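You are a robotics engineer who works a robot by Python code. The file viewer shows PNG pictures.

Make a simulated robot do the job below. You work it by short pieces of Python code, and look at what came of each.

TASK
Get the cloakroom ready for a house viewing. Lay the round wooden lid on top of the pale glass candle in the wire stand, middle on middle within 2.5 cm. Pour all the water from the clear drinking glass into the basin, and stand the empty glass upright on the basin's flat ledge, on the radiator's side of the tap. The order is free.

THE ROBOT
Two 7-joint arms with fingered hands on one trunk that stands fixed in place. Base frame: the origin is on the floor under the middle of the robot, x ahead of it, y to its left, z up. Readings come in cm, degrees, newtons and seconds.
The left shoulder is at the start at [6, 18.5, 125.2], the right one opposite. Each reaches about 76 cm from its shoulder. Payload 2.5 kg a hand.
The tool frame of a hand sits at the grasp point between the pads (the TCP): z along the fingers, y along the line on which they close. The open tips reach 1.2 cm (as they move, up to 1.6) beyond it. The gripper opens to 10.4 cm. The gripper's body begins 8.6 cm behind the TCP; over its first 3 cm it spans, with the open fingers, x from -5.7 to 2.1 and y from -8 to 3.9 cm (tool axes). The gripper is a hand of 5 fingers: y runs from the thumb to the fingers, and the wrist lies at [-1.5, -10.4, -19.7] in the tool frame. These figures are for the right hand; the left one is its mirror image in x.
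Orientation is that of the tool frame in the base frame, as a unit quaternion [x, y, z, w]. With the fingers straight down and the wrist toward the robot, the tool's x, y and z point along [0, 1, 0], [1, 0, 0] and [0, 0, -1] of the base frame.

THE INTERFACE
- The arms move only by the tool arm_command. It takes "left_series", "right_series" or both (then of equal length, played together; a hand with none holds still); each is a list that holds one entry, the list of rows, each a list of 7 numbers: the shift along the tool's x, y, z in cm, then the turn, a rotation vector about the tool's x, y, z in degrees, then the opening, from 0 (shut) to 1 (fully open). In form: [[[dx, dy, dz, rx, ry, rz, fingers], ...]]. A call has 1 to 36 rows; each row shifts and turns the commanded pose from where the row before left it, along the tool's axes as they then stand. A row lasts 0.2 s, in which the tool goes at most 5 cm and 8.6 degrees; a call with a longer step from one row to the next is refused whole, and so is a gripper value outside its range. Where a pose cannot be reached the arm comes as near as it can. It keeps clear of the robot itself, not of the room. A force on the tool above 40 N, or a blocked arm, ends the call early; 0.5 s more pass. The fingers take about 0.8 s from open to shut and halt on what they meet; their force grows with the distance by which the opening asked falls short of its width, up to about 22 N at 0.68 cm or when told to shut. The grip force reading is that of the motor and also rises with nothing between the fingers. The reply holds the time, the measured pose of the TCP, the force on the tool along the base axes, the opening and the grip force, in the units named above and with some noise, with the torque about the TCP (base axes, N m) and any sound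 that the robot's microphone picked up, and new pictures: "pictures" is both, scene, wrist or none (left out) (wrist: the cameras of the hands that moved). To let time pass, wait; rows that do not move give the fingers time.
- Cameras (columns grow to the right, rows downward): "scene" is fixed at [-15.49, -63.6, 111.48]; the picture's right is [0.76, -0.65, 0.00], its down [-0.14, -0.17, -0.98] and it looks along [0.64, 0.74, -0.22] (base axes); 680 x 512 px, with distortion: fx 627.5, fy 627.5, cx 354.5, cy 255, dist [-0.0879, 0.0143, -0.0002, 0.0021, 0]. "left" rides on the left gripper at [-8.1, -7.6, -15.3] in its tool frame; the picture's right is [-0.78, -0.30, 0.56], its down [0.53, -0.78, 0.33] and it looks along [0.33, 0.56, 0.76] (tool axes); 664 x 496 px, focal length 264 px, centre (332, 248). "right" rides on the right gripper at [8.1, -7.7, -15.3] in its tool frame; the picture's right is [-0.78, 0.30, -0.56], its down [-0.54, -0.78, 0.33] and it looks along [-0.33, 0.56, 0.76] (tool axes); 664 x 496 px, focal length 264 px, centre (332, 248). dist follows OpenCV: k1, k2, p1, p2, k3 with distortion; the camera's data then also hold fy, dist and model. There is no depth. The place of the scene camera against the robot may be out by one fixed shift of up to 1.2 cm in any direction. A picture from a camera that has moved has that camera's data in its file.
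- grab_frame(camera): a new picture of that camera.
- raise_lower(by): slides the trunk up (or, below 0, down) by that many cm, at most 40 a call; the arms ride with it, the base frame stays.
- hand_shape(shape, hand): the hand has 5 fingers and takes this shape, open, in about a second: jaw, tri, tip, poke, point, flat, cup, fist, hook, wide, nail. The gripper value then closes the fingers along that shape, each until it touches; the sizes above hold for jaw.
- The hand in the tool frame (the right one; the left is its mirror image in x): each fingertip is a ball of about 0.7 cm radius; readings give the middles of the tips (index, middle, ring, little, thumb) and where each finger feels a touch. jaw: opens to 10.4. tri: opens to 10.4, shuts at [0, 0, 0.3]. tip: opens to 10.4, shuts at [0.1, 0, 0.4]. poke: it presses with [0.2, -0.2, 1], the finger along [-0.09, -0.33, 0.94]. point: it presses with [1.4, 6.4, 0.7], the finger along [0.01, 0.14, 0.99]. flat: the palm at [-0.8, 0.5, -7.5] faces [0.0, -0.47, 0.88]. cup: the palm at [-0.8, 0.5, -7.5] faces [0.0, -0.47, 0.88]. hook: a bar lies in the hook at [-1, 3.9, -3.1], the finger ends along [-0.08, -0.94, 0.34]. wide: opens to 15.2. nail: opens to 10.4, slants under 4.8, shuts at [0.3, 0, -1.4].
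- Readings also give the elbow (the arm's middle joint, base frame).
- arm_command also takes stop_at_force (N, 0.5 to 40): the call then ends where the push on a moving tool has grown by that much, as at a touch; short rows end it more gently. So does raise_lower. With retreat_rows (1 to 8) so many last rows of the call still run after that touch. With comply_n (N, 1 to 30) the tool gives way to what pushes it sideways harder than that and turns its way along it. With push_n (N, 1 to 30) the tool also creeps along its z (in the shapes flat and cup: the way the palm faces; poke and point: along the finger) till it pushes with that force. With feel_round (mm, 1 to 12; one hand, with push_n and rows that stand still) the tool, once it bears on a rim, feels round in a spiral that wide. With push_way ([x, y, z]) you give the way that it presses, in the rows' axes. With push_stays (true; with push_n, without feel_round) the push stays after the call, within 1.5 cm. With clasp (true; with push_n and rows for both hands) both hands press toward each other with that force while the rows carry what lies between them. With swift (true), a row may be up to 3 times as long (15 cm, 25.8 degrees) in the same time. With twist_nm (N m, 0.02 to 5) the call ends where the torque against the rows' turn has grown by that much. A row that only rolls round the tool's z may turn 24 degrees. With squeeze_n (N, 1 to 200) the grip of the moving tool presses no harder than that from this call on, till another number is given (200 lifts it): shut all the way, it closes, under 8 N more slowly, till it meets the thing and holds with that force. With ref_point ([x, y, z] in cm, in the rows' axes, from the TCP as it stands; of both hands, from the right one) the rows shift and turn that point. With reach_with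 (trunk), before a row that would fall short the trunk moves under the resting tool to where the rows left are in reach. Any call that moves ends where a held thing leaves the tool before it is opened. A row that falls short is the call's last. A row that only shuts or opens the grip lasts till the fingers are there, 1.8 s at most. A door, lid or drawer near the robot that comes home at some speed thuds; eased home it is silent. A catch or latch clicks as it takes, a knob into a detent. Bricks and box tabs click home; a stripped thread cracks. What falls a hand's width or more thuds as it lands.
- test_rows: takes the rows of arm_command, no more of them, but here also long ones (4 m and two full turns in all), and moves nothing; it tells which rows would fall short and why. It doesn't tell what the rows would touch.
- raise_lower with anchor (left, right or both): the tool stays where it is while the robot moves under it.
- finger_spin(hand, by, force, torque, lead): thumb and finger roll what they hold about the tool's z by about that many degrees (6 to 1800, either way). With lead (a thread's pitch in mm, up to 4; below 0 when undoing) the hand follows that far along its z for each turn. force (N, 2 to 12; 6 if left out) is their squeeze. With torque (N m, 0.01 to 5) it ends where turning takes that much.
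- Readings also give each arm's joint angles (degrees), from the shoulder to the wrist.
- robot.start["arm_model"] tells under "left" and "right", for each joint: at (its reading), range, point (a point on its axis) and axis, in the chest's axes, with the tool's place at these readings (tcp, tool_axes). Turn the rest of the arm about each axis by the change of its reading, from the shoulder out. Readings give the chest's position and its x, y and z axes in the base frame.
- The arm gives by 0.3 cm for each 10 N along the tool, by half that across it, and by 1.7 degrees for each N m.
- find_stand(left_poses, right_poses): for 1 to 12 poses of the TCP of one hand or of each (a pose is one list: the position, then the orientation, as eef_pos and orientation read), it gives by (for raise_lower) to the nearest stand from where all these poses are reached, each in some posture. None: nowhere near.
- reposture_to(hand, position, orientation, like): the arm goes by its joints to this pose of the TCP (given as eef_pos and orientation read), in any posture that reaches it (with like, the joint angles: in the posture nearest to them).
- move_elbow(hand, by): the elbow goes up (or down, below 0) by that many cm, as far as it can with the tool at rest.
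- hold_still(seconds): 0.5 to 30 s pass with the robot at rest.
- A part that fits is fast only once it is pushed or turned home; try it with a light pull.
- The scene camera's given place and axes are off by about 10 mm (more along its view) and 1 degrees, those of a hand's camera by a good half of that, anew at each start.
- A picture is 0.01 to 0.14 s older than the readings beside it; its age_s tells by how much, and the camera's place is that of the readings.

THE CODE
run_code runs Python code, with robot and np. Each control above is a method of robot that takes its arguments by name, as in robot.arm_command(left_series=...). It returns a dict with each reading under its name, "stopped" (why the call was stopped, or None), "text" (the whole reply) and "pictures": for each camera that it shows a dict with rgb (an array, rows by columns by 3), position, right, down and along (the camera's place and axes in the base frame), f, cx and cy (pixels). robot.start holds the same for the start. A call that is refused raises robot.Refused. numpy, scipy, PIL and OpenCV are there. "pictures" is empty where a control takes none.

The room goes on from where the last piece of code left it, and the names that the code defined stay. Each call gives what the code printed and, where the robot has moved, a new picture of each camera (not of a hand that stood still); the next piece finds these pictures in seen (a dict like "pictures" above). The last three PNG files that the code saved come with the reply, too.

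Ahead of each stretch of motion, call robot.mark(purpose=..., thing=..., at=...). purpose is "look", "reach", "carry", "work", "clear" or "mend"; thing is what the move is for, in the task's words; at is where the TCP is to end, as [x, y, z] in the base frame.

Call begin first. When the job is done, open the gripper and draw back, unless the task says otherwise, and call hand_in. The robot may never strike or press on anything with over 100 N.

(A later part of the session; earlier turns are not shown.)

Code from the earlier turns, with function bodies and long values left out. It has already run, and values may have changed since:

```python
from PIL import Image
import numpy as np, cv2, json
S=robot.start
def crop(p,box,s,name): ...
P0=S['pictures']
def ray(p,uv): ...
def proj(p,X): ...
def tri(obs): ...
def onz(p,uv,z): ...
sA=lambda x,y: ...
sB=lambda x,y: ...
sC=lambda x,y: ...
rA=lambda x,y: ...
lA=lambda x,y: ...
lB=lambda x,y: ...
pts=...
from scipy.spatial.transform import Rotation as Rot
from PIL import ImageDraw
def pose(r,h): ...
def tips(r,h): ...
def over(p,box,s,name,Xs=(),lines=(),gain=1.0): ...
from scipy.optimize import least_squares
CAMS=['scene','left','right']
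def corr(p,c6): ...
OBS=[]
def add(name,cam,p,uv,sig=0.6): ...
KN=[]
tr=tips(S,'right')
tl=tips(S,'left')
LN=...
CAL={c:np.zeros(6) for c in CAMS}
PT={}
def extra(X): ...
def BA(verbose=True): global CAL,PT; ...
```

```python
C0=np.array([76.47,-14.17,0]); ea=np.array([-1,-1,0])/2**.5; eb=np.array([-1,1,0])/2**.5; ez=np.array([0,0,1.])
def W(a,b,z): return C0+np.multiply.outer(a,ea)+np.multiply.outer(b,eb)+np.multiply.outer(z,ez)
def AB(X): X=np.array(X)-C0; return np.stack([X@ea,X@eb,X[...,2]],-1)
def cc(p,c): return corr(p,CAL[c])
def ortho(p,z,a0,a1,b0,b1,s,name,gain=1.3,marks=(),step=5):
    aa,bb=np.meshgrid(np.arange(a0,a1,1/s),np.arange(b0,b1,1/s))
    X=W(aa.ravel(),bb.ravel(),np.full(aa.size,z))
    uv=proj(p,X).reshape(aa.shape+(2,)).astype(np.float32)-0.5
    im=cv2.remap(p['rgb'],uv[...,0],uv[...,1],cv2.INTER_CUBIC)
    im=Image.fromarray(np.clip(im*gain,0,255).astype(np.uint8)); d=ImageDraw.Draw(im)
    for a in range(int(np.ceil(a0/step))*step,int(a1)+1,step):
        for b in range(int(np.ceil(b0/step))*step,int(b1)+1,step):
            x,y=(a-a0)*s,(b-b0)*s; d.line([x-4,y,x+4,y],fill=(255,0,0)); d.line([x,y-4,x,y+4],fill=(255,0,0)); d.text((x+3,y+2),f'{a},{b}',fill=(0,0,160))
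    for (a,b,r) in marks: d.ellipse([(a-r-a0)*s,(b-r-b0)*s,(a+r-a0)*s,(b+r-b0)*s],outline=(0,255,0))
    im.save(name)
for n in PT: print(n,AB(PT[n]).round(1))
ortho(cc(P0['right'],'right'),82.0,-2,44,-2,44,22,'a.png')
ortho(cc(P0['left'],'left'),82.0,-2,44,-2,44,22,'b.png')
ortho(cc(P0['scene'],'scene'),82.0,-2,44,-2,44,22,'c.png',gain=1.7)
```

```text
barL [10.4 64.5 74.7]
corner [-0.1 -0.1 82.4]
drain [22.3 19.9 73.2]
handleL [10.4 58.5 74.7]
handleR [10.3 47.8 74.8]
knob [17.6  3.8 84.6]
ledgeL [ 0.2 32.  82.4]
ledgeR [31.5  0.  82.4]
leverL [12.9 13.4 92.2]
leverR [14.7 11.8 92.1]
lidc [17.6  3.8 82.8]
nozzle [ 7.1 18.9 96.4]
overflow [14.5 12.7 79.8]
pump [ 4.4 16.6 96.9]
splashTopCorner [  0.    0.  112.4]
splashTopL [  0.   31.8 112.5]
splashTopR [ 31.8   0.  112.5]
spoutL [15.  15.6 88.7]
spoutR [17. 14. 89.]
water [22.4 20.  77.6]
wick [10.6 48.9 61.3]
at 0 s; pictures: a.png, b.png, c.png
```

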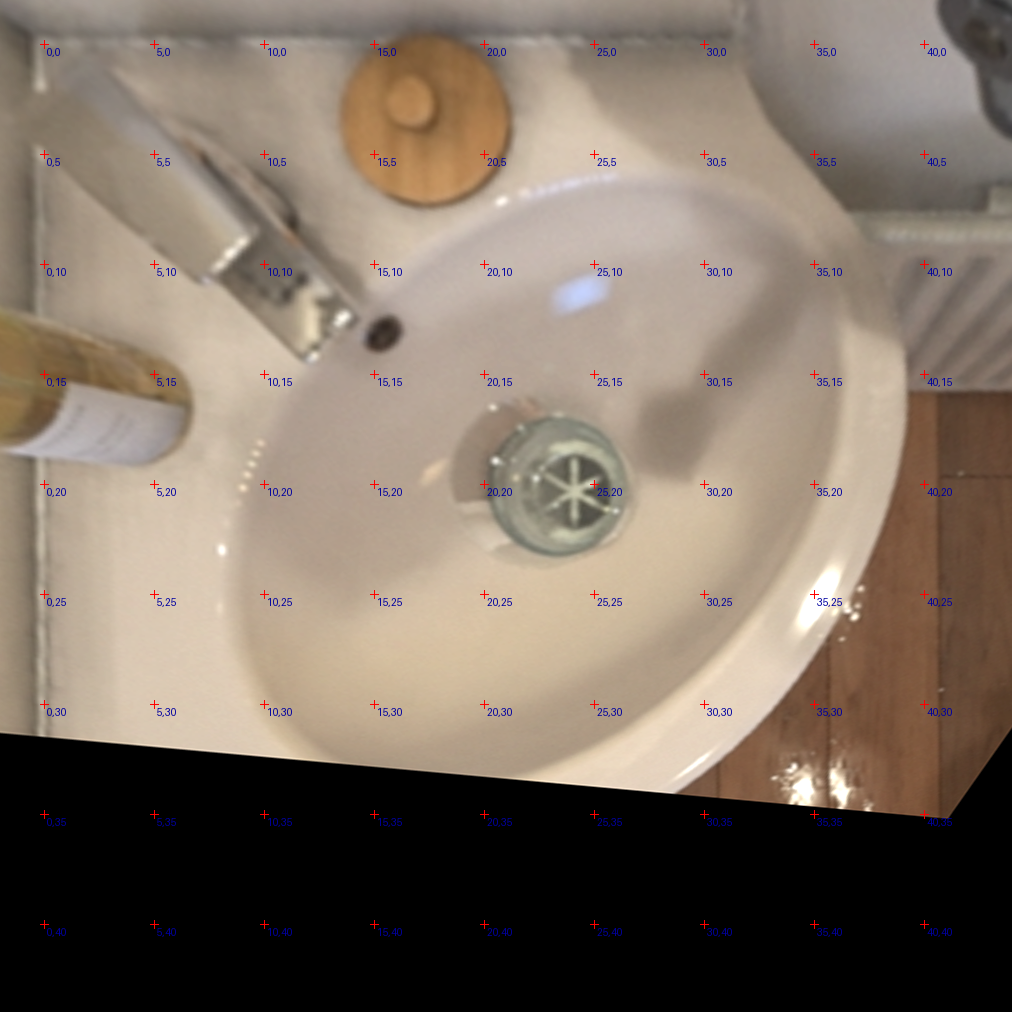

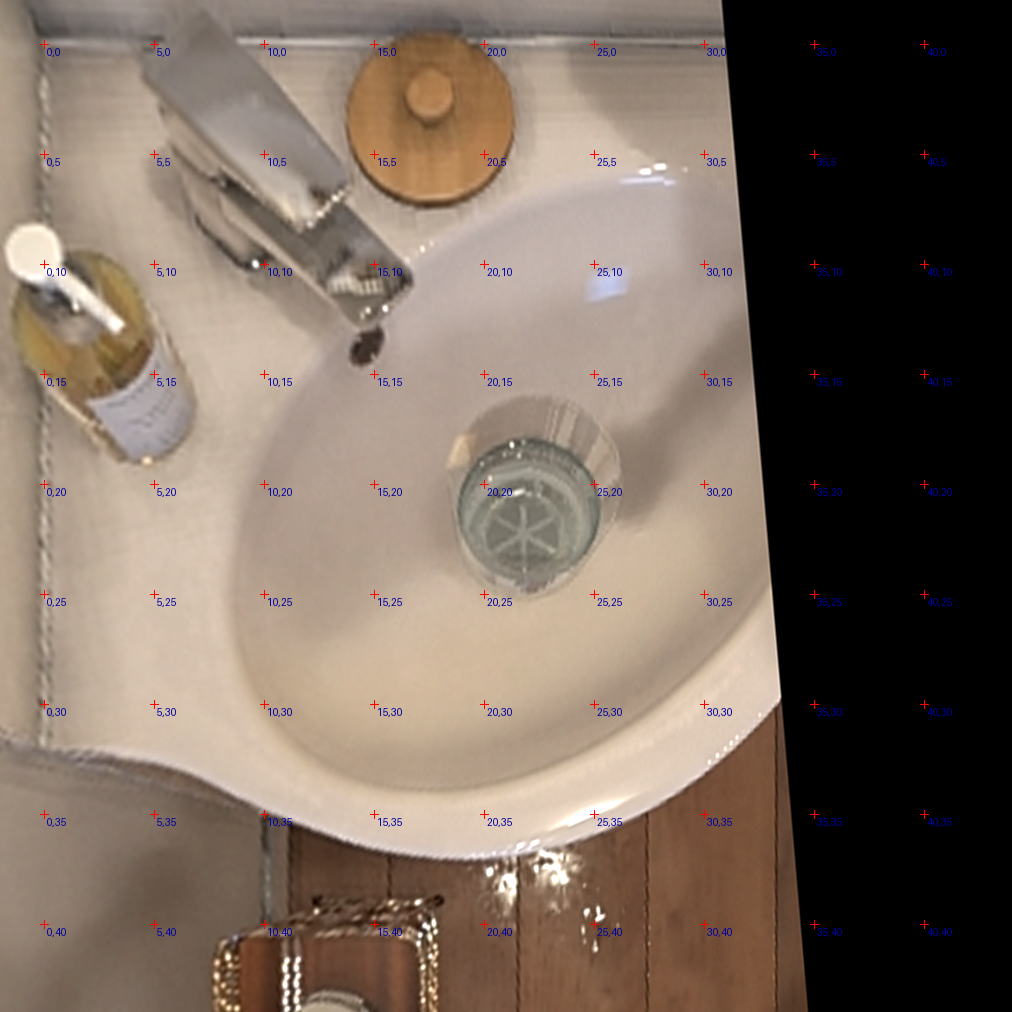

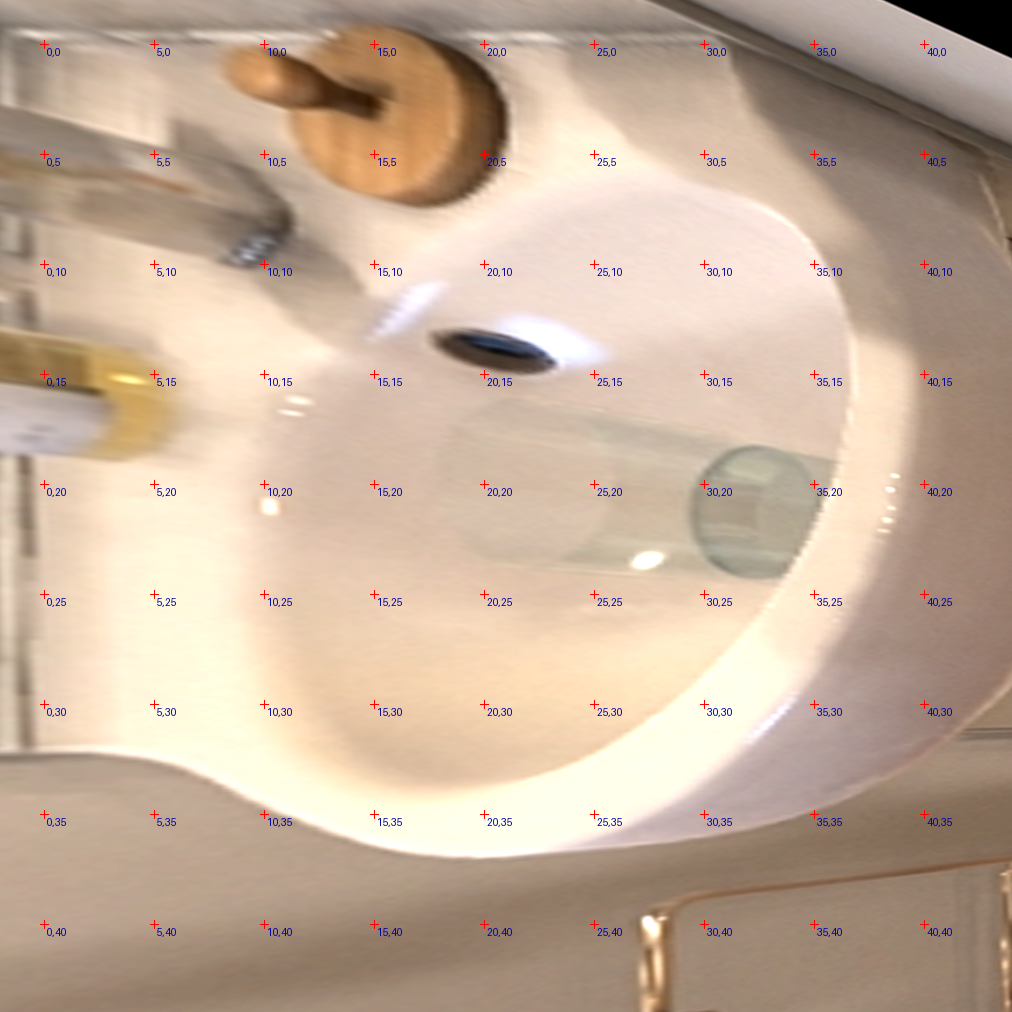

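```python
ps=cc(P0['scene'],'scene'); pl=cc(P0['left'],'left'); pr=cc(P0['right'],'right')
def circ(a,b,z,r,n=60):
    t=np.linspace(0,2*np.pi,n); return W(a+r*np.cos(t),b+r*np.sin(t),np.full(n,z))
def ona(p,uv,a):
    o,d=ray(p,uv); t=(a-(o-C0)@ea)/(d@ea); return AB(o+t*d)
for nm,uv,a in [('rim L',sB(500,497),10.6),('rim R',sB(732,500),10.6),('rim back',sB(618,452),7.0),('wax L',sB(514,530),10.6),('wax R',sB(716,528),10.6),('bottom front',sB(620,760),14),
  ('upright R top',sB(853,160),10.4),('upright R mid',sB(862,600),10.4),('front wire',sB(450,638),17.5),('back wire',sB(450,441),3.3),('handle top',sB(470,92),10.4),('handle bot',sB(470,176),10.4),
  ('reed4',sB(402,178),10.6),('diff',sB(345,540),10.6)]:
    print(nm,ona(ps,uv,a).round(1))
print('reed',AB(tri([(ps,sB(402,178)),(pl,lB(232,622))])[0]), AB(tri([(ps,sB(320,168)),(pl,lB(410,798))])[0]))
print('corner',AB(tri([(ps,sB(97,615)),(pl,lB(515,972))])[0]),tri([(ps,sB(97,615)),(pl,lB(515,972))])[1])
print('corner2',AB(tri([(ps,sB(820,645)),(pl,lB(718,235))])[0]),tri([(ps,sB(820,645)),(pl,lB(718,235))])[1])
L=[circ(10.6,48.9,62.6,3.7),circ(10.6,48.9,61.2,3.3),circ(10.6,48.9,54.6,3.6)]
over(ps,(220,410,320,512),9,'a.png',lines=L,gain=2)
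over(pl,(440,365,510,435),12,'b.png',lines=L[:2],gain=1.6)
over(ps,(420,310,620,410),5,'c.png',lines=[circ(22.35,19.95,82.2,3.8),circ(22.35,19.95,77.56,3.4),circ(17.6,3.8,82.85,3.75),circ(17.6,3.8,82.0,3.75),circ(17.6,3.8,84.15,1.05)],gain=1.6)
```

```text
rim L [10.6 52.6 62.5]
rim R [10.6 45.1 62.7]
rim back [ 7.  49.5 62.3]
wax L [10.6 52.2 61.3]
wax R [10.6 45.7 61.7]
bottom front [14.  48.4 55.3]
upright R top [10.4 41.1 74.3]
upright R mid [10.4 41.  59.1]
front wire [17.5 52.7 61.5]
back wire [ 3.3 56.1 60.5]
handle top [10.4 53.  76.2]
handle bot [10.4 53.1 73.4]
reed4 [10.6 55.3 73.4]
diff [10.6 57.8 60.7]
reed [ 8.21895998 55.93641058 72.3575283 ] [13.74115516 56.90073104 74.9696906 ]
corner [16.42160843 63.94207176 61.11076676] [0.04, 0.04]
corner2 [17.40683703 40.99164322 61.72530178] [0.49, 0.49]
at 0 s; pictures: a.png, b.png, c.png
```

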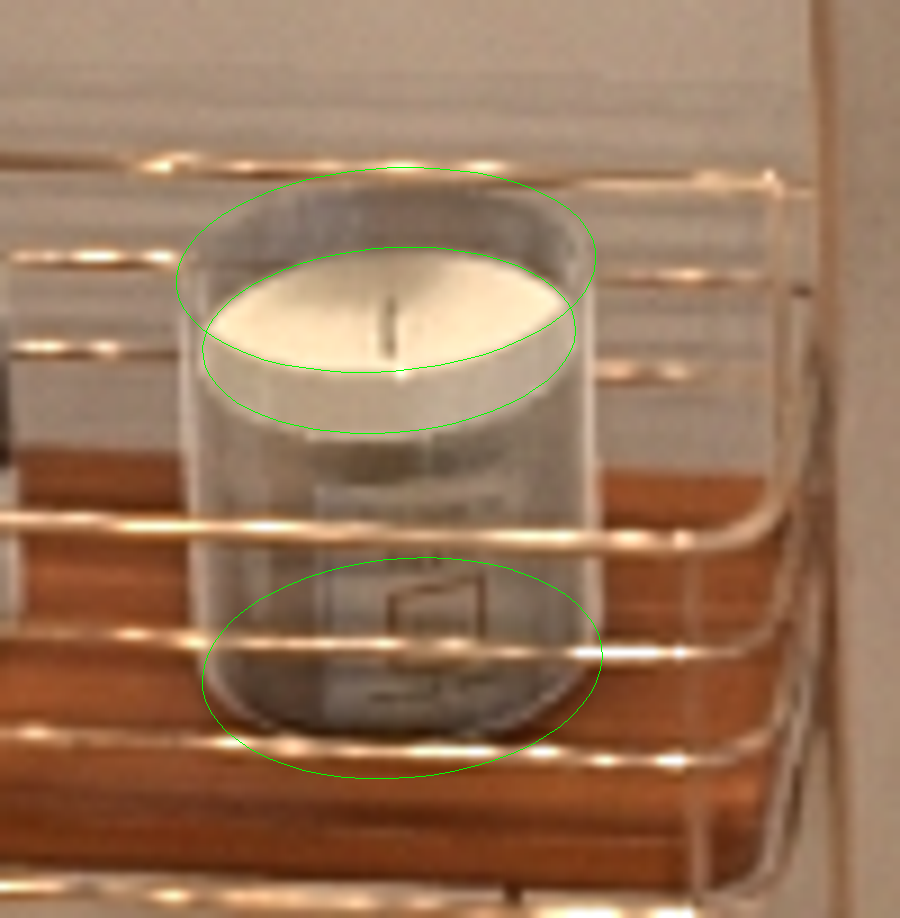

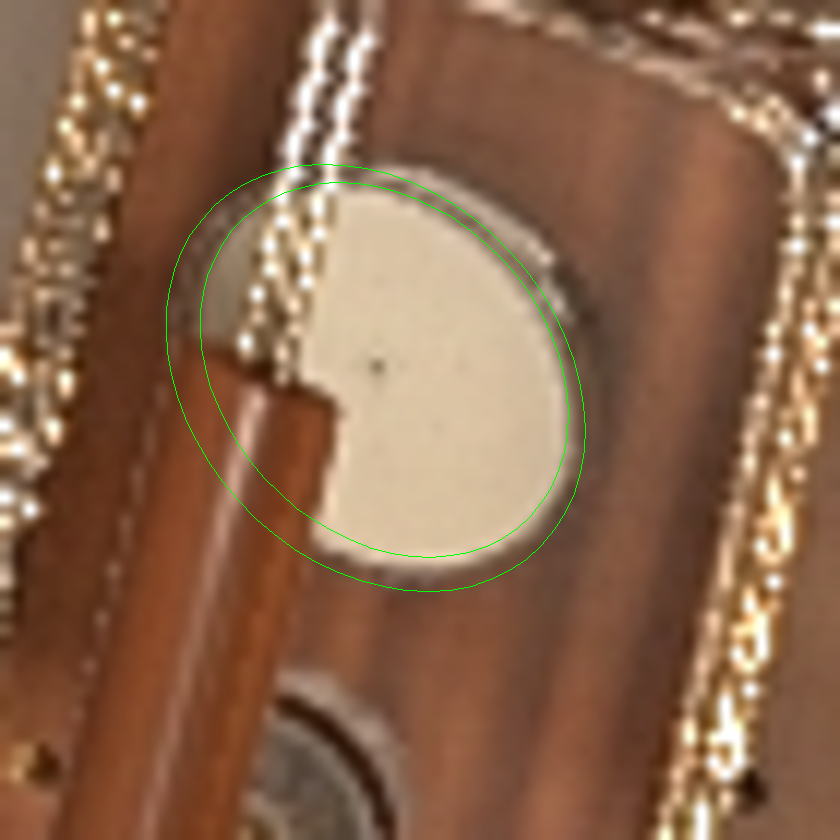

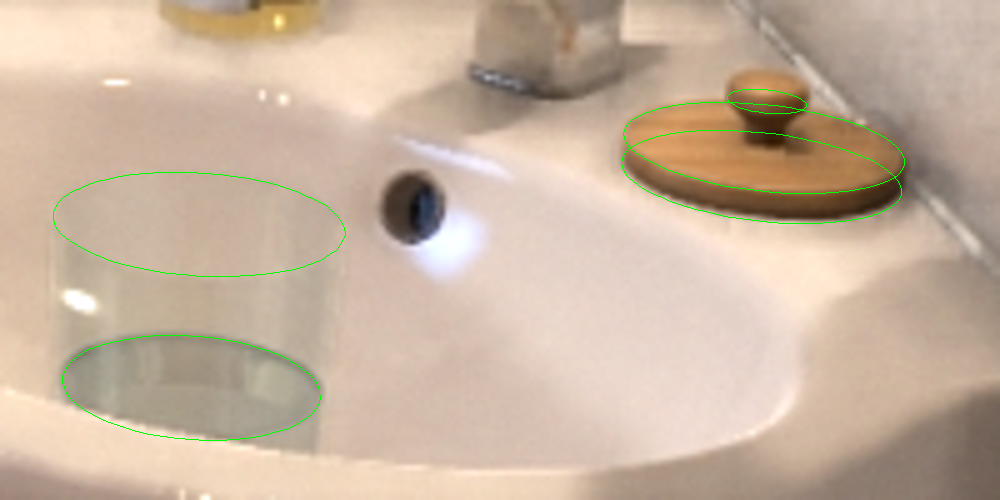

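```python
AM=S['arm_model']
def fk(h,q,ch=125.19,full=False):
    m=AM[h]; R=np.eye(3); t=np.zeros(3); P=[]; Ax=[]
    for i in range(7):
        p=np.array(m['point'][i]); a=np.array(m['axis'][i]); a=a/np.linalg.norm(a)
        P.append(R@p+t); Ax.append(R@a)
        Ri=Rot.from_rotvec(a*np.radians(q[i]-m['at'][i])).as_matrix()
        t=t+R@(p-Ri@p); R=R@Ri
    off=np.array([-0.1,0,ch])
    pos=R@np.array(m['tcp'])+t+off; Rt=R@np.array(m['tool_axes']).T
    return (pos,Rt,np.array(P)+off,np.array(Ax)) if full else (pos,Rt)
def ik(h,pos,Rt,q0,ch=125.19,w=0.002,elz=None):
    lo,hi=np.array(AM[h]['range']).T
    def f(q):
        p,R,P,_=fk(h,q,ch,True)
        r=list(p-pos)+list(Rot.from_matrix(R@Rt.T).as_rotvec()*30)+list(w*(q-q0))
        if elz is not None: r.append(0.05*(P[3][2]-elz))
        return r
    s=least_squares(f,np.clip(q0,lo+1,hi-1),bounds=(lo,hi))
    return s.x,np.linalg.norm(s.fun[:6])
def RA(psi,th,phi=0):
    # heading psi, tilt th about the (horizontal) pinch axis; phi tilts about tool x
    h=np.array([np.cos(np.radians(psi)),np.sin(np.radians(psi)),0]); s,c=np.sin(np.radians(th)),np.cos(np.radians(th))
    z=h*s-ez*c; x=h*c+ez*s; y=np.cross(z,x)
    return np.stack([x,y,z],1)@Rot.from_rotvec([np.radians(phi),0,0]).as_matrix()
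def PQ(p,R): return [float(v) for v in p]+[float(v) for v in Rot.from_matrix(R).as_quat()]
q0=np.array(S['right_joint angles'])
print(fk('right',q0,full=True)[0],fk('right',q0,full=True)[2].round(1))
for ch in (125,115,105,98):
  for nm,p,R in [('lid',W(17.6,3.8,84.2),RA(20,35)),('candle',W(10.6,48.9,64.8),RA(65,35))]:
    q,e=ik('right',p,R,q0,ch); P=fk('right',q,ch,True)[2]
    print(ch,nm,round(e,2),q.round(0),'elbow',P[3].round(0),'wrist',P[5].round(0))
r=robot.find_stand(right_poses=[PQ(W(17.6,3.8,84.2),RA(20,35)),PQ(W(10.6,48.9,64.8),RA(65,35))]); print(r)
```

```text
[ 44.89958044 -29.29520104 112.5552942 ] [[  5.9 -12.6 125.2]
 [  5.9 -18.5 125.2]
 [  8.3 -25.9 123.1]
 [ 15.6 -43.  119. ]
 [ 22.5 -40.2 123.1]
 [ 34.4 -30.8 132.2]
 [ 37.7 -30.8 127.9]]
125 lid 0.01 [  59.   30.  -93.   62. -164.   57.  -30.] elbow [ 27. -30. 112.] wrist [ 46. -18. 100.]
125 candle 0.84 [  23.  -23. -147.   14.   -7.  -42. -172.] elbow [ 14.  -7. 102.] wrist [19.  5. 80.]
115 lid 0.0 [  57.   38.  -71.   81. -164.   73.  -47.] elbow [ 25. -34. 103.] wrist [ 46. -18. 100.]
115 candle 0.96 [  59.  -19. -147.   74. -164.   71.    6.] elbow [ 27.  -9. 101.] wrist [20.  7. 81.]
105 lid 0.0 [  56.   36.  -51.   89. -164.   87.  -64.] elbow [ 25. -33.  93.] wrist [ 46. -18.  99.]
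105 candle 0.01 [  71.  -10. -133.   99. -164.   84.   -2.] elbow [ 30. -12.  95.] wrist [20.  6. 80.]
98 lid 0.0 [  61.   33.  -42.   91. -164.   97.  -73.] elbow [ 27. -32.  88.] wrist [ 46. -18.  99.]
98 candle 0.01 [  71.   -2. -118.  111. -164.   93.  -16.] elbow [ 31. -16.  88.] wrist [20.  6. 80.]
{'stopped': None, 'text': 'by: -20.0', 'by': -20.0, 'pictures': {}}
at 0 s; pictures: scene
```

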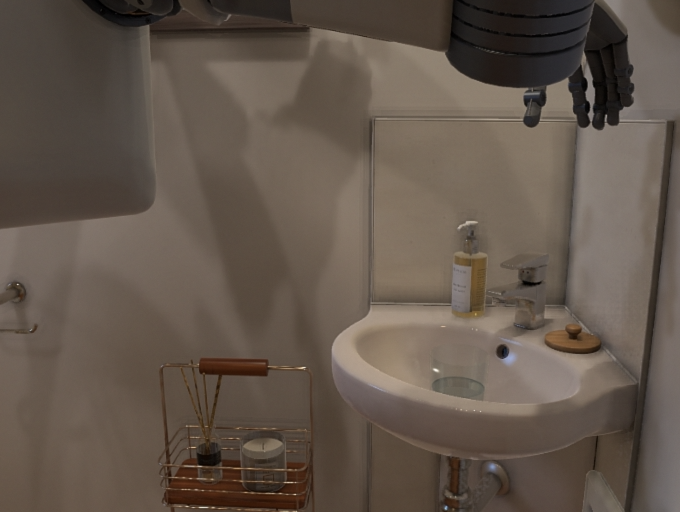

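```python
def swivel(h,pos,Rt,ch,flip=1,n=25):
    # all postures along the elbow circle for one wrist branch
    out=[]
    p0,R0,P_,_=fk(h,np.array(AM[h]['at']),ch,True); wt=R0.T@(P_[5]-p0)
    wr=pos+Rt@wt; sh=P_[1]; L1=np.linalg.norm(P_[3]-P_[1]); L2=np.linalg.norm(P_[5]-P_[3])
    d=np.linalg.norm(wr-sh)
    if d>L1+L2: return out
    u=(wr-sh)/d; x=(L1**2-L2**2+d*d)/(2*d); rr=np.sqrt(L1**2-x*x)
    dn=-ez+u*u[2]; dn/=np.linalg.norm(dn); ou=np.cross(dn,u)*(1 if h=='right' else -1)*-1
    q=np.array([30,20,-20,90,-120*flip if flip>0 else 40,60*flip,-60*flip if flip>0 else 100.])
    for ang in range(0,151,30):
        el=sh+u*x+rr*(dn*np.cos(np.radians(ang))+ou*np.sin(np.radians(ang)))
        def f(q):
            p,R,P,_=fk(h,q,ch,True); return list(p-pos)+list(Rot.from_matrix(R@Rt.T).as_rotvec()*30)+list(0.2*(P[3]-el))
        q=least_squares(f,q).x
        if q[5]*flip<0: q[4]+=180; q[5]*=-1; q[6]+=180
        q=(q+180)%360-180
        out.append((ang,q.round(0),el.round(0)))
    return out
for nm,p,R,ch in [('lid A20/35',W(17.6,3.8,84.2),RA(20,35),105),('candle A65/35',W(10.6,48.9,64.8),RA(65,35),103),
                  ('lid B',W(17.6,3.8,84.2),RA(120,-40),105),('candle B',W(10.6,48.9,64.8),RA(190,-40),103)]:
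    print(nm)
    for a,q,el in swivel('right',p,R,ch): print('  ',a,q,el)
```

```text
lid A20/35
   0 [  38.   -0.   -0.   90.  156.   84. -105.] [ 24. -18.  85.]
   30 [  42.  -20.   23.   89.  138.   73. -123.] [ 25. -10.  87.]
   60 [  57.  -37.   51.   89.  124.   56. -139.] [25. -4. 94.]
   90 [  82.  -44.   90.   89.  112.   37. -153.] [ 27.  -1. 102.]
   120 [ 108.  -37.  129.   89.  104.   17. -167.] [ 28.  -4. 111.]
   150 [ 122.  -20.  157.   89. -113.    5.   29.] [ 29. -10. 117.]
candle A65/35
   0 [  0.  -1. -61. 103. 143.  70. -80.] [  7. -16.  76.]
   30 [ -18.  -15.  -44.  103.  134.   54. -100.] [ -1. -10.  78.]
   60 [ -33.  -33.  -30.  103.  132.   37. -123.] [-5. -3. 84.]
   90 [ -46.  -54.  -20.  103.  147.   20. -161.] [-4.  4. 91.]
   120 [ -64.  -76.  -17.  103. -157.   18.  122.] [ 1.  8. 99.]
   150 [ 134.  -81. -160.  103. -133.   33.   75.] [ 10.   8. 104.]
lid B
   0 [ 40.   1.   1.  88. 172.  77. 133.] [ 25. -19.  86.]
   30 [ 45. -19.  24.  88. 157.  71. 112.] [ 25. -10.  88.]
   60 [ 59. -35.  52.  88. 144.  60.  92.] [26. -4. 94.]
   90 [ 83. -42.  90.  88. 134.  46.  72.] [ 27.  -2. 103.]
   120 [108. -35. 128.  88. 131.  31.  49.] [ 28.  -4. 111.]
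   150 [122. -19. 157.  88. 148.  16.   8.] [ 29. -10. 117.]
candle B
   0 [  -1.    1.  -45.  107. -166.   55.  109.] [  7. -18.  76.]
   30 [ -15.  -18.  -29.  107. -168.   60.   80.] [ 1. -9. 78.]
   60 [ -25.  -40.  -15.  107. -173.   64.   53.] [-1. -1. 84.]
   90 [ -30.  -63.    0.  107. -179.   66.   26.] [ 2.  6. 91.]
   120 [ 17. -85.  65. 107. 175.  65.  -1.] [ 8.  8. 99.]
   150 [111. -67. 176. 107. 169.  61. -28.] [ 16.   6. 105.]
at 0 s; pictures: none, as the robot has not moved
```

```python
import inspect
def swivel(h,pos,Rt,ch,angs=range(0,121,20)):
    out=[]
    p0,R0,P_,_=fk(h,np.array(AM[h]['at']),ch,True); wt=R0.T@(P_[5]-p0)
    wr=pos+Rt@wt; sh=P_[1]; L1=np.linalg.norm(P_[3]-P_[1]); L2=np.linalg.norm(P_[5]-P_[3])
    d=np.linalg.norm(wr-sh)
    if d>L1+L2: return out
    u=(wr-sh)/d; x=(L1**2-L2**2+d*d)/(2*d); rr=np.sqrt(L1**2-x*x)
    dn=-ez+u*u[2]; dn/=np.linalg.norm(dn); ou=np.cross(dn,u)*(1 if h=='right' else -1)
    q=np.array([30,20,-20,90,-150,60,-60.])
    for ang in angs:
        el=sh+u*x+rr*(dn*np.cos(np.radians(ang))+ou*np.sin(np.radians(ang)))
        def f(q):
            p,R,P,_=fk(h,q,ch,True); return list(p-pos)+list(Rot.from_matrix(R@Rt.T).as_rotvec()*30)+list(0.2*(P[3]-el))
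        q=least_squares(f,q).x
        if q[5]<0: q[4]+=180; q[5]*=-1; q[6]+=180
        q=(q+180)%360-180
        out.append((ang,q.round(0),el.round(0)))
    return out
for nm,p,R,ch in [('lid A20/35',W(17.6,3.8,84.2),RA(20,35),110),('lid A30/30',W(17.6,3.8,84.2),RA(30,30),110),('candle A65/35',W(10.6,48.9,64.8),RA(65,35),103),('candle A80/35',W(10.6,48.9,64.8),RA(80,35),103),
                  ('glassB place',W(19,4.3,88.5),RA(135,-25),110),('glassB pour',W(22,20,90),RA(90,90),110),('glassA place',W(19,4.3,88.5),RA(0,40),110),('glassA pour',W(22,20,92),RA(90,-70),110)]:
    print(nm)
    for a,q,el in swivel('right',p,R,ch): print('  ',a,q,el)
```

```text
lid A20/35
   0 [  33.   -0.   -0.   86.  155.   77. -102.] [ 22. -18.  88.]
   20 [ 35.  13. -15.  86. 167.  81. -88.] [ 23. -24.  89.]
   40 [ 41.  25. -32.  86. 179.  83. -74.] [ 23. -29.  92.]
   60 [  51.   35.  -52.   86. -168.   81.  -60.] [ 24. -33.  97.]
   80 [  66.   41.  -77.   86. -156.   77.  -47.] [ 26. -35. 102.]
   100 [  84.   41. -103.   86. -145.   70.  -34.] [ 27. -35. 107.]
   120 [ 100.   35. -128.   86. -136.   61.  -23.] [ 29. -33. 113.]
lid A30/30
   0 [  35.    2.    2.   85.  163.   77. -115.] [ 23. -19.  89.]
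   20 [  36.   15.  -13.   85.  175.   80. -102.] [ 23. -25.  90.]
   40 [  42.   27.  -30.   85. -173.   80.  -88.] [ 23. -30.  93.]
   60 [  52.   37.  -50.   85. -162.   77.  -74.] [ 24. -34.  97.]
   80 [  67.   44.  -75.   85. -151.   71.  -61.] [ 25. -36. 102.]
   100 [  85.   44. -103.   85. -141.   64.  -49.] [ 27. -36. 108.]
   120 [ 101.   38. -128.   85. -132.   54.  -37.] [ 28. -34. 113.]
candle A65/35
   0 [  0.  -1. -61. 103. 143.  70. -80.] [  7. -16.  76.]
   20 [ 14.   5. -74. 103. 152.  79. -66.] [ 13. -19.  77.]
   40 [ 30.   8. -89. 103. 162.  85. -52.] [ 19. -20.  80.]
   60 [  45.    6. -104.  103.  173.   89.  -36.] [ 25. -19.  84.]
   80 [  59.    1. -117.  103. -175.   89.  -20.] [ 29. -17.  88.]
   100 [  72.   -8. -129.  103. -163.   86.   -5.] [ 31. -13.  94.]
   120 [  83.  -19. -140.  103. -153.   80.   10.] [31. -9. 99.]
candle A80/35
   0 [  -2.    2.  -52.  107.  158.   59. -102.] [  6. -18.  76.]
   20 [ 12.  10. -66. 107. 161.  65. -85.] [ 12. -22.  77.]
   40 [ 27.  15. -82. 107. 167.  69. -68.] [ 18. -23.  79.]
   60 [ 44.  15. -99. 107. 173.  72. -51.] [ 24. -23.  83.]
   80 [  59.   10. -114.  107.  179.   74.  -34.] [ 29. -21.  88.]
   100 [  72.    2. -128.  107. -174.   73.  -17.] [ 31. -18.  94.]
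   120 [  84.   -9. -140.  107. -168.   70.    0.] [ 32. -13.  99.]
glassB place
   0 [  45.    8.    8.   82. -162.   88.  121.] [ 26. -23.  93.]
   20 [  45.   21.   -7.   82. -148.   82.  133.] [ 25. -28.  94.]
   40 [  49.   33.  -25.   82. -135.   73.  144.] [ 25. -33.  96.]
   60 [  59.   44.  -46.   82. -123.   63.  153.] [ 24. -36. 101.]
   80 [  75.   50.  -73.   82. -112.   51.  160.] [ 24. -38. 106.]
   100 [  95.   51. -104.   82. -101.   39.  165.] [ 24. -38. 111.]
   120 [ 112.   45. -132.   82.  -88.   25.  167.] [ 25. -36. 116.]
glassB pour
   0 [  13.    7.   28.   88.  -92.   82. -167.] [ 14. -23.  84.]
   20 [   8.   20.   15.   88.  -77.   68. -168.] [ 11. -28.  85.]
   40 [   6.   33.    1.   88.  -60.   55. -174.] [ 10. -33.  88.]
   60 [  8.  47. -15.  88. -38.  44. 174.] [ 11. -38.  92.]
   80 [ 19.  59. -38.  88.  -9.  38. 155.] [ 12. -41.  96.]
   100 [ 44.  67. -75.  88.  22.  40. 132.] [ 15. -43. 101.]
   120 [  77.   65. -121.   88.   48.   48.  116.] [ 18. -42. 106.]
glassA place
   0 [ 37.  -4.  -5.  87. 139.  89. -83.] [ 24. -17.  90.]
   20 [ 40.   9. -20.  87. 154.  96. -71.] [ 24. -22.  91.]
   40 [ 46.  21. -36.  87. 170. 101. -57.] [ 26. -27.  94.]
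   60 [  57.   31.  -56.   87. -173.  101.  -43.] [ 27. -31.  98.]
   80 [  72.   36.  -79.   87. -156.   97.  -30.] [ 28. -33. 103.]
   100 [  89.   36. -104.   87. -141.   90.  -18.] [ 29. -33. 109.]
   120 [ 103.   30. -126.   87. -128.   80.   -8.] [ 30. -31. 114.]
glassA pour
   0 [ 24. -15. -31.  97. 105.  96. 158.] [ 18. -10.  87.]
   20 [ 33.  -4. -43.  97. 120. 110. 164.] [ 22. -15.  88.]
   40 [ 44.   6. -57.  97. 137. 121. 174.] [ 25. -19.  91.]
   60 [  57.   12.  -73.   97.  160.  129. -170.] [ 29. -22.  96.]
   80 [  72.   14.  -90.   97. -174.  131. -150.] [ 31. -23. 102.]
   100 [  87.   12. -107.   97. -149.  127. -131.] [ 33. -22. 108.]
   120 [ 100.    6. -123.   97. -129.  117. -118.] [ 33. -19. 114.]
at 0 s; pictures: none, as the robot has not moved
```

```python
robot.mark(purpose="reach",thing="round wooden lid",at=[61.3,-24.0,84.2])
r=robot.hand_shape(shape='tip',hand='right'); print(r['text']); LAST=r
```

```text
clock: 0.9
left_eef_pos: [44.08, 6.4, 126.03]
left_orientation: [0.707, 0.707, 0.0, -0.001]
left_force: [-1.3, -0.3, -0.4]
left_torque: [0.02, 0.01, 0.0]
left_gripper_width: 10.36
left_grip_force: 0.0
left_shape: jaw
left_fingertips: [[-0.6, 5.81, 0.33], [1.11, 5.89, 0.39], [2.83, 5.97, -0.05], [4.32, 5.66, -1.86], [0.05, -5.85, 0.25]]
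left_joint angles: [142.9, 30.9, -110.3, 103.2, 100.9, -75.5, 68.6]
left_elbow: [21.07, 30.54, 144.11]
right_eef_pos: [44.83, -29.39, 112.59]
right_orientation: [0.707, 0.707, 0.0, -0.001]
right_force: [0.7, -0.1, 0.1]
right_torque: [0.0, 0.01, -0.02]
right_gripper_width: 10.33
right_grip_force: 0.1
right_shape: tip
right_fingertips: [[0.03, 5.81, 0.27], [-0.98, -0.29, -4.29], [-2.54, -0.68, -5.01], [-3.59, -0.84, -5.46], [0.0, -5.93, 0.2]]
right_joint angles: [48.0, 66.9, -22.9, 115.0, -115.1, 90.2, -148.2]
right_elbow: [15.55, -43.1, 119.02]
trunk travel left (down, up): [-64.7, 29.3]
chest position: [-0.1, 0.02, 125.19]
chest axes: [[1.0, 0.0, 0.0], [0.0, 1.0, 0.0], [0.0, 0.0, 1.0]]
at 1 s; pictures: scene
```

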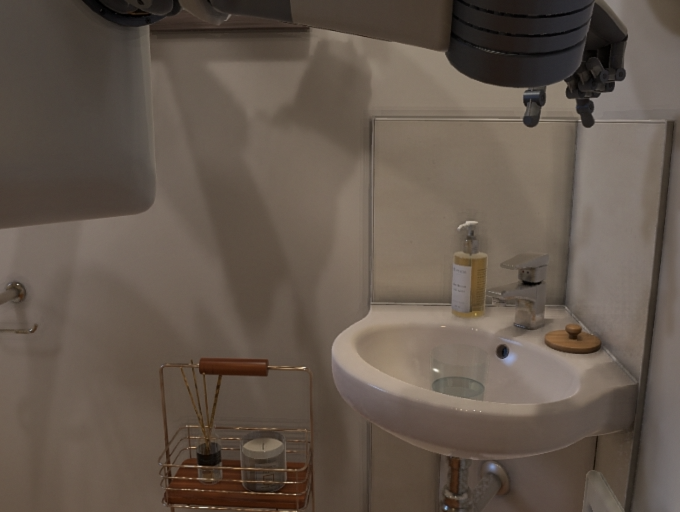

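```python
f1=robot.grab_frame(camera='right'); f2=robot.grab_frame(camera='scene')
print(f1.keys())
p1=f1['pictures']['right']; p2=f2['pictures']['scene']
p,R=pose(LAST,'right')
def T(X): return p+np.array(X,float)@R.T
L=[T([[x,3,z] for x in(-6,3)]) for z in (0,-2,-4,-6,-8,-10)]+[T([[x,3,z] for z in(0,-10)]) for x in (-6,-3,0,3)]
over(cc(p2,'scene'),(510,0,660,140),7,'a.png',tips(LAST,'right'),lines=L,gain=2.2)
over(cc(p1,'right'),(260,150,664,496),3,'b.png',tips(LAST,'right'),gain=1.6)
```

```text
dict_keys(['stopped', 'text', 'taken', 'pictures'])
at 1 s; pictures: a.png, b.png
```

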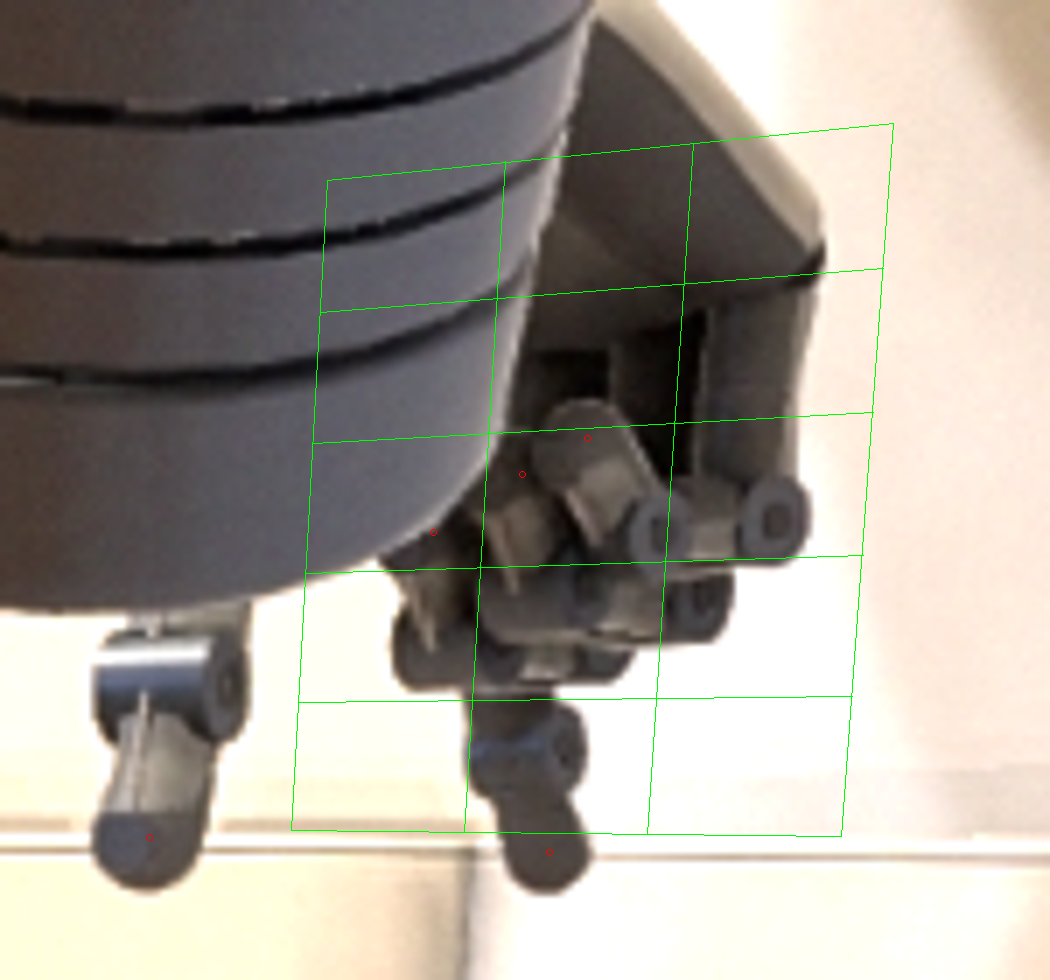

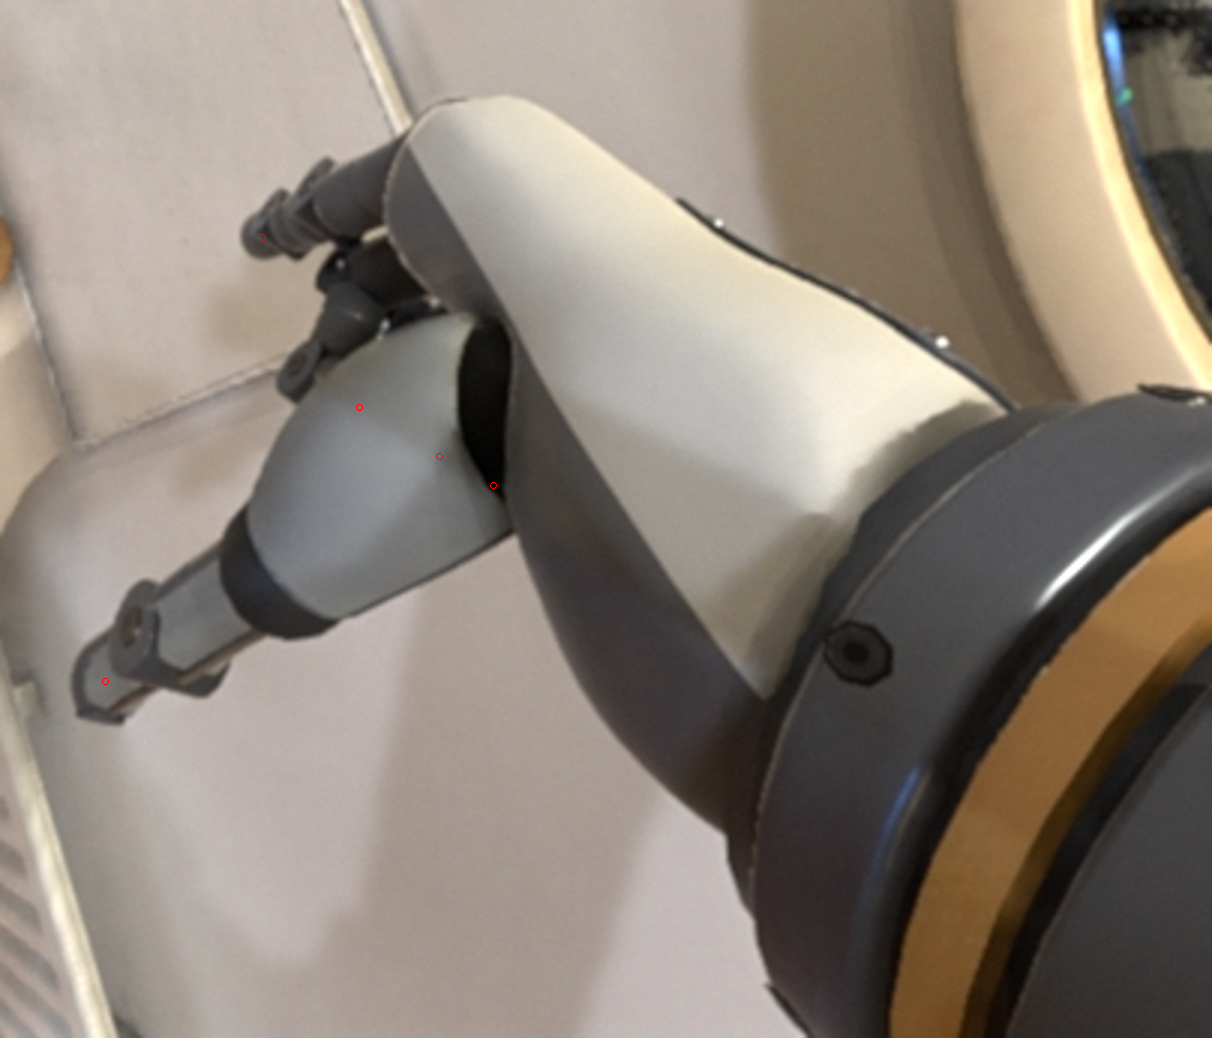

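```python
def rel(p0,R0,p1,R1,g): return [float(v) for v in R0.T@(p1-p0)]+[float(v) for v in np.degrees(Rot.from_matrix(R0.T@R1).as_rotvec())]+[float(g)]
def longrows(start,way,dz=0):
    p,R=start; rows=[]
    for (p1,R1,g) in way:
        p1=p1+ez*dz; rows.append(rel(p,R,p1,R1,g)); p,R=p1,R1
    return rows
st=pose(LAST,'right')
for ch in (110,105,100,95,90):
    TH=40
    way=[(W(20,6,92),RA(15,TH),.35),(W(17.6,3.8,84.5),RA(15,TH),.35),(W(22,20,90),RA(40,TH),.35),(W(20,44,88),RA(60,TH),.35),(W(19,48.5,72),RA(65,TH),.35),(W(10.6,48.9,66),RA(65,TH),.35)]
    t=robot.test_rows(right_series=[longrows(st,way,125.19-ch)])
    print(ch,t)
```

```text
110 {'stopped': None, 'text': 'right hand would fall short: row 4, 5, 6 (row 4: joint 4, 5 at its end (1 is at the shoulder); short by 14.4 cm and 12.0 degrees; another posture of the arm reaches the last pose; with reach_with the robot looks for a place from which the rows are in reach)\nright fingertips at the last pose, as now bent (base frame): [[39.9, 10.6, 80.8], [32.8, 9.9, 83.8], [31.8, 8.5, 83.3], [31.1, 7.5, 83.0], [29.3, 15.5, 80.9]]', 'right hand would fall short': 'row 4, 5, 6 (row 4: joint 4, 5 at its end (1 is at the shoulder); short by 14.4 cm and 12.0 degrees; another posture of the arm reaches the last pose; with reach_with the robot looks for a place from which the rows are in reach)', 'right fingertips at the last pose, as now bent (base frame)': [[39.9, 10.6, 80.8], [32.8, 9.9, 83.8], [31.8, 8.5, 83.3], [31.1, 7.5, 83.0], [29.3, 15.5, 80.9]], 'pictures': {}}
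105 {'stopped': None, 'text': 'right hand would fall short: row 4, 5 (row 4: joint 4 at its end (1 is at the shoulder); short by 17.0 cm and 14.0 degrees; another posture of the arm reaches the last pose; with reach_with the robot looks for a place from which the rows are in reach)\nright fingertips at the last pose, as now bent (base frame): [[39.9, 10.6, 85.8], [32.8, 9.9, 88.8], [31.8, 8.5, 88.3], [31.1, 7.5, 88.0], [29.3, 15.5, 85.9]]', 'right hand would fall short': 'row 4, 5 (row 4: joint 4 at its end (1 is at the shoulder); short by 17.0 cm and 14.0 degrees; another posture of the arm reaches the last pose; with reach_with the robot looks for a place from which the rows are in reach)', 'right fingertips at the last pose, as now bent (base frame)': [[39.9, 10.6, 85.8], [32.8, 9.9, 88.8], [31.8, 8.5, 88.3], [31.1, 7.5, 88.0], [29.3, 15.5, 85.9]], 'pictures': {}}
100 {'stopped': None, 'text': 'right hand would fall short: row 4, 5, 6 (row 4: joint 4 at its end (1 is at the shoulder); short by 16.4 cm and 14.0 degrees; another posture of the arm reaches the last pose; with reach_with the robot looks for a place from which the rows are in reach)\nright fingertips at the last pose, as now bent (base frame): [[39.9, 10.6, 90.8], [32.8, 9.9, 93.8], [31.7, 8.6, 93.3], [31.0, 7.5, 93.0], [29.2, 15.5, 90.9]]', 'right hand would fall short': 'row 4, 5, 6 (row 4: joint 4 at its end (1 is at the shoulder); short by 16.4 cm and 14.0 degrees; another posture of the arm reaches the last pose; with reach_with the robot looks for a place from which the rows are in reach)', 'right fingertips at the last pose, as now bent (base frame)': [[39.9, 10.6, 90.8], [32.8, 9.9, 93.8], [31.7, 8.6, 93.3], [31.0, 7.5, 93.0], [29.2, 15.5, 90.9]], 'pictures': {}}
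95 {'stopped': None, 'text': 'right hand would fall short: row 4, 5, 6 (row 4: joint 4 at its end (1 is at the shoulder); short by 12.2 cm and 10.0 degrees; another posture of the arm reaches the last pose; with reach_with the robot looks for a place from which the rows are in reach)\nright fingertips at the last pose, as now bent (base frame): [[39.9, 10.6, 95.8], [32.8, 9.9, 98.8], [31.7, 8.6, 98.3], [31.0, 7.5, 98.0], [29.2, 15.5, 95.9]]', 'right hand would fall short': 'row 4, 5, 6 (row 4: joint 4 at its end (1 is at the shoulder); short by 12.2 cm and 10.0 degrees; another posture of the arm reaches the last pose; with reach_with the robot looks for a place from which the rows are in reach)', 'right fingertips at the last pose, as now bent (base frame)': [[39.9, 10.6, 95.8], [32.8, 9.9, 98.8], [31.7, 8.6, 98.3], [31.0, 7.5, 98.0], [29.2, 15.5, 95.9]], 'pictures': {}}
90 {'stopped': None, 'text': 'right hand would fall short: row 5, 6 (row 5: joint 4 at its end (1 is at the shoulder); short by 14.5 cm and 5.0 degrees; another posture of the arm reaches the last pose; with reach_with the robot looks for a place from which the rows are in reach)\nright fingertips at the last pose, as now bent (base frame): [[39.9, 10.6, 100.8], [32.8, 9.9, 103.8], [31.7, 8.6, 103.3], [31.0, 7.5, 103.0], [29.2, 15.5, 100.9]]', 'right hand would fall short': 'row 5, 6 (row 5: joint 4 at its end (1 is at the shoulder); short by 14.5 cm and 5.0 degrees; another posture of the arm reaches the last pose; with reach_with the robot looks for a place from which the rows are in reach)', 'right fingertips at the last pose, as now bent (base frame)': [[39.9, 10.6, 100.8], [32.8, 9.9, 103.8], [31.7, 8.6, 103.3], [31.0, 7.5, 103.0], [29.2, 15.5, 100.9]], 'pictures': {}}
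at 1 s; pictures: scene
```

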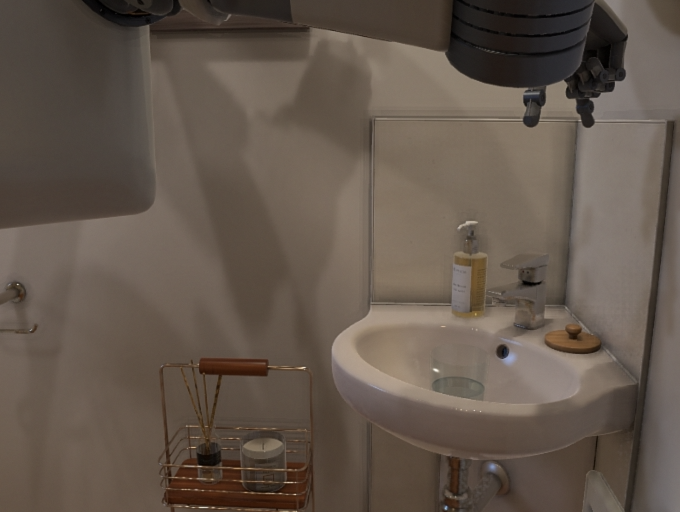

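```python
TH=40
def short(t):
    return t.get('right hand would fall short','ok')
for ch in (112,108,104,100,96,92):
  for ps_ in (45,60):
    way=[(W(20,6,92),RA(15,TH),.35),(W(17.6,3.8,84.5),RA(15,TH),.35),(W(21,14,89),RA(20,TH),.35),(W(18,28,89),RA(30,TH),.35),(W(16,42,87),RA(ps_-10,TH),.35),(W(17,47,80),RA(ps_-5,TH),.35),(W(16.5,48,73),RA(ps_,TH),.35),(W(10.6,48.9,66),RA(65,TH),.35),(W(10.6,48.9,64.8),RA(65,TH),.35)]
    t=robot.test_rows(right_series=[longrows(st,way,125.19-ch)])
    print(ch,ps_,short(t)[:150])
for ch in (108,100,92):
  for nm,p,R in [('w5',W(16,42,87),RA(45,TH)),('w7',W(16.5,48,73),RA(55,TH)),('candle',W(10.6,48.9,64.8),RA(65,TH))]:
    print(ch,nm)
    for a,q,el in swivel('right',p,R,ch,(60,80,100,120)): print('  ',a,q,el)
```

```text
112 45 row 8, 9 (row 8: joint 3, 5 at its end (1 is at the shoulder); short by 2.0 cm and 4.0 degrees; another posture of the arm reaches the last pose; with
112 60 row 8, 9 (row 8: joint 3, 5 at its end (1 is at the shoulder); short by 4.7 cm and 3.0 degrees; another posture of the arm reaches the last pose; with
108 45 ok
108 60 ok
104 45 ok
104 60 ok
100 45 ok
100 60 ok
96 45 ok
96 60 ok
92 45 ok
92 60 ok
108 w5
   60 [  56.    9.  -87.  133. -175.  128.  -33.] [ 28. -21.  93.]
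   80 [  74.    8.  -98.  133. -155.  123.  -11.] [ 32. -20. 100.]
   100 [  92.    4. -109.  133. -139.  112.    6.] [ 33. -19. 108.]
   120 [ 108.   -3. -118.  133. -128.   99.   20.] [ 32. -15. 116.]
108 w7
   60 [  47.    9. -111.  117.  170.  106.  -21.] [ 25. -21.  89.]
   80 [  62.    1. -123.  117. -175.  107.   -3.] [ 29. -17.  94.]
   100 [  75.   -9. -134.  117. -160.  103.   14.] [ 31. -13. 100.]
   120 [  87.  -21. -141.  117. -148.   96.   30.] [ 30.  -7. 105.]
108 candle
   60 [  40.    7. -108.   93.  164.   78.  -26.] [ 23. -20.  87.]
   80 [  53.    0. -123.   93.  175.   81.  -12.] [ 27. -17.  91.]
   100 [  64.   -9. -136.   93. -174.   81.    3.] [ 29. -13.  95.]
   120 [  73.  -20. -148.   93. -163.   78.   18.] [29. -8. 99.]
100 w5
   60 [  64.    2.  -73.  135. -163.  139.  -38.] [ 31. -18.  89.]
   80 [  82.    6.  -82.  135. -140.  130.  -15.] [ 33. -19.  97.]
   100 [ 100.    7.  -93.  135. -124.  116.   -0.] [ 33. -20. 105.]
   120 [ 118.    4. -103.  135. -115.  100.   10.] [ 30. -19. 112.]
100 w7
   60 [  52.    7. -102.  129.  177.  119.  -28.] [ 27. -20.  83.]
   80 [  69.    1. -113.  129. -165.  117.   -8.] [ 31. -17.  90.]
   100 [  85.   -7. -121.  129. -150.  110.   11.] [ 32. -14.  97.]
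   120 [ 100.  -17. -127.  129. -138.   99.   26.] [ 31.  -9. 103.]
100 candle
   60 [  46.    8. -103.  109.  171.   90.  -34.] [ 25. -21.  81.]
   80 [  61.    3. -116.  109. -178.   91.  -18.] [ 29. -18.  86.]
   100 [  75.   -6. -128.  109. -167.   89.   -1.] [ 31. -14.  92.]
   120 [  87.  -17. -138.  109. -156.   83.   14.] [ 31. -10.  97.]
92 w5
   60 [  75.   -5.  -58.  131. -152.  148.  -43.] [ 32. -14.  86.]
   80 [  91.    3.  -67.  131. -126.  135.  -20.] [ 33. -18.  93.]
   100 [ 108.    9.  -78.  131. -112.  119.   -9.] [ 31. -21. 101.]
   120 [ 126.   11.  -90.  131. -102.  101.   -3.] [ 28. -22. 108.]
92 w7
   60 [  58.    1.  -89.  136. -172.  131.  -34.] [ 29. -17.  78.]
   80 [  76.   -0.  -97.  136. -151.  125.  -12.] [ 32. -16.  85.]
   100 [  94.   -4. -105.  136. -136.  114.    6.] [ 33. -15.  93.]
   120 [ 112.  -10. -111.  136. -125.  100.   19.] [ 31. -12. 101.]
92 candle
   60 [ 52.   7. -95. 120. 179. 101. -41.] [ 27. -20.  75.]
   80 [  69.    4. -107.  120. -168.  100.  -23.] [ 31. -18.  82.]
   100 [  85.   -3. -117.  120. -157.   94.   -6.] [ 33. -15.  89.]
   120 [  99.  -12. -126.  120. -147.   86.   10.] [ 32. -11.  95.]
at 1 s; pictures: scene
```

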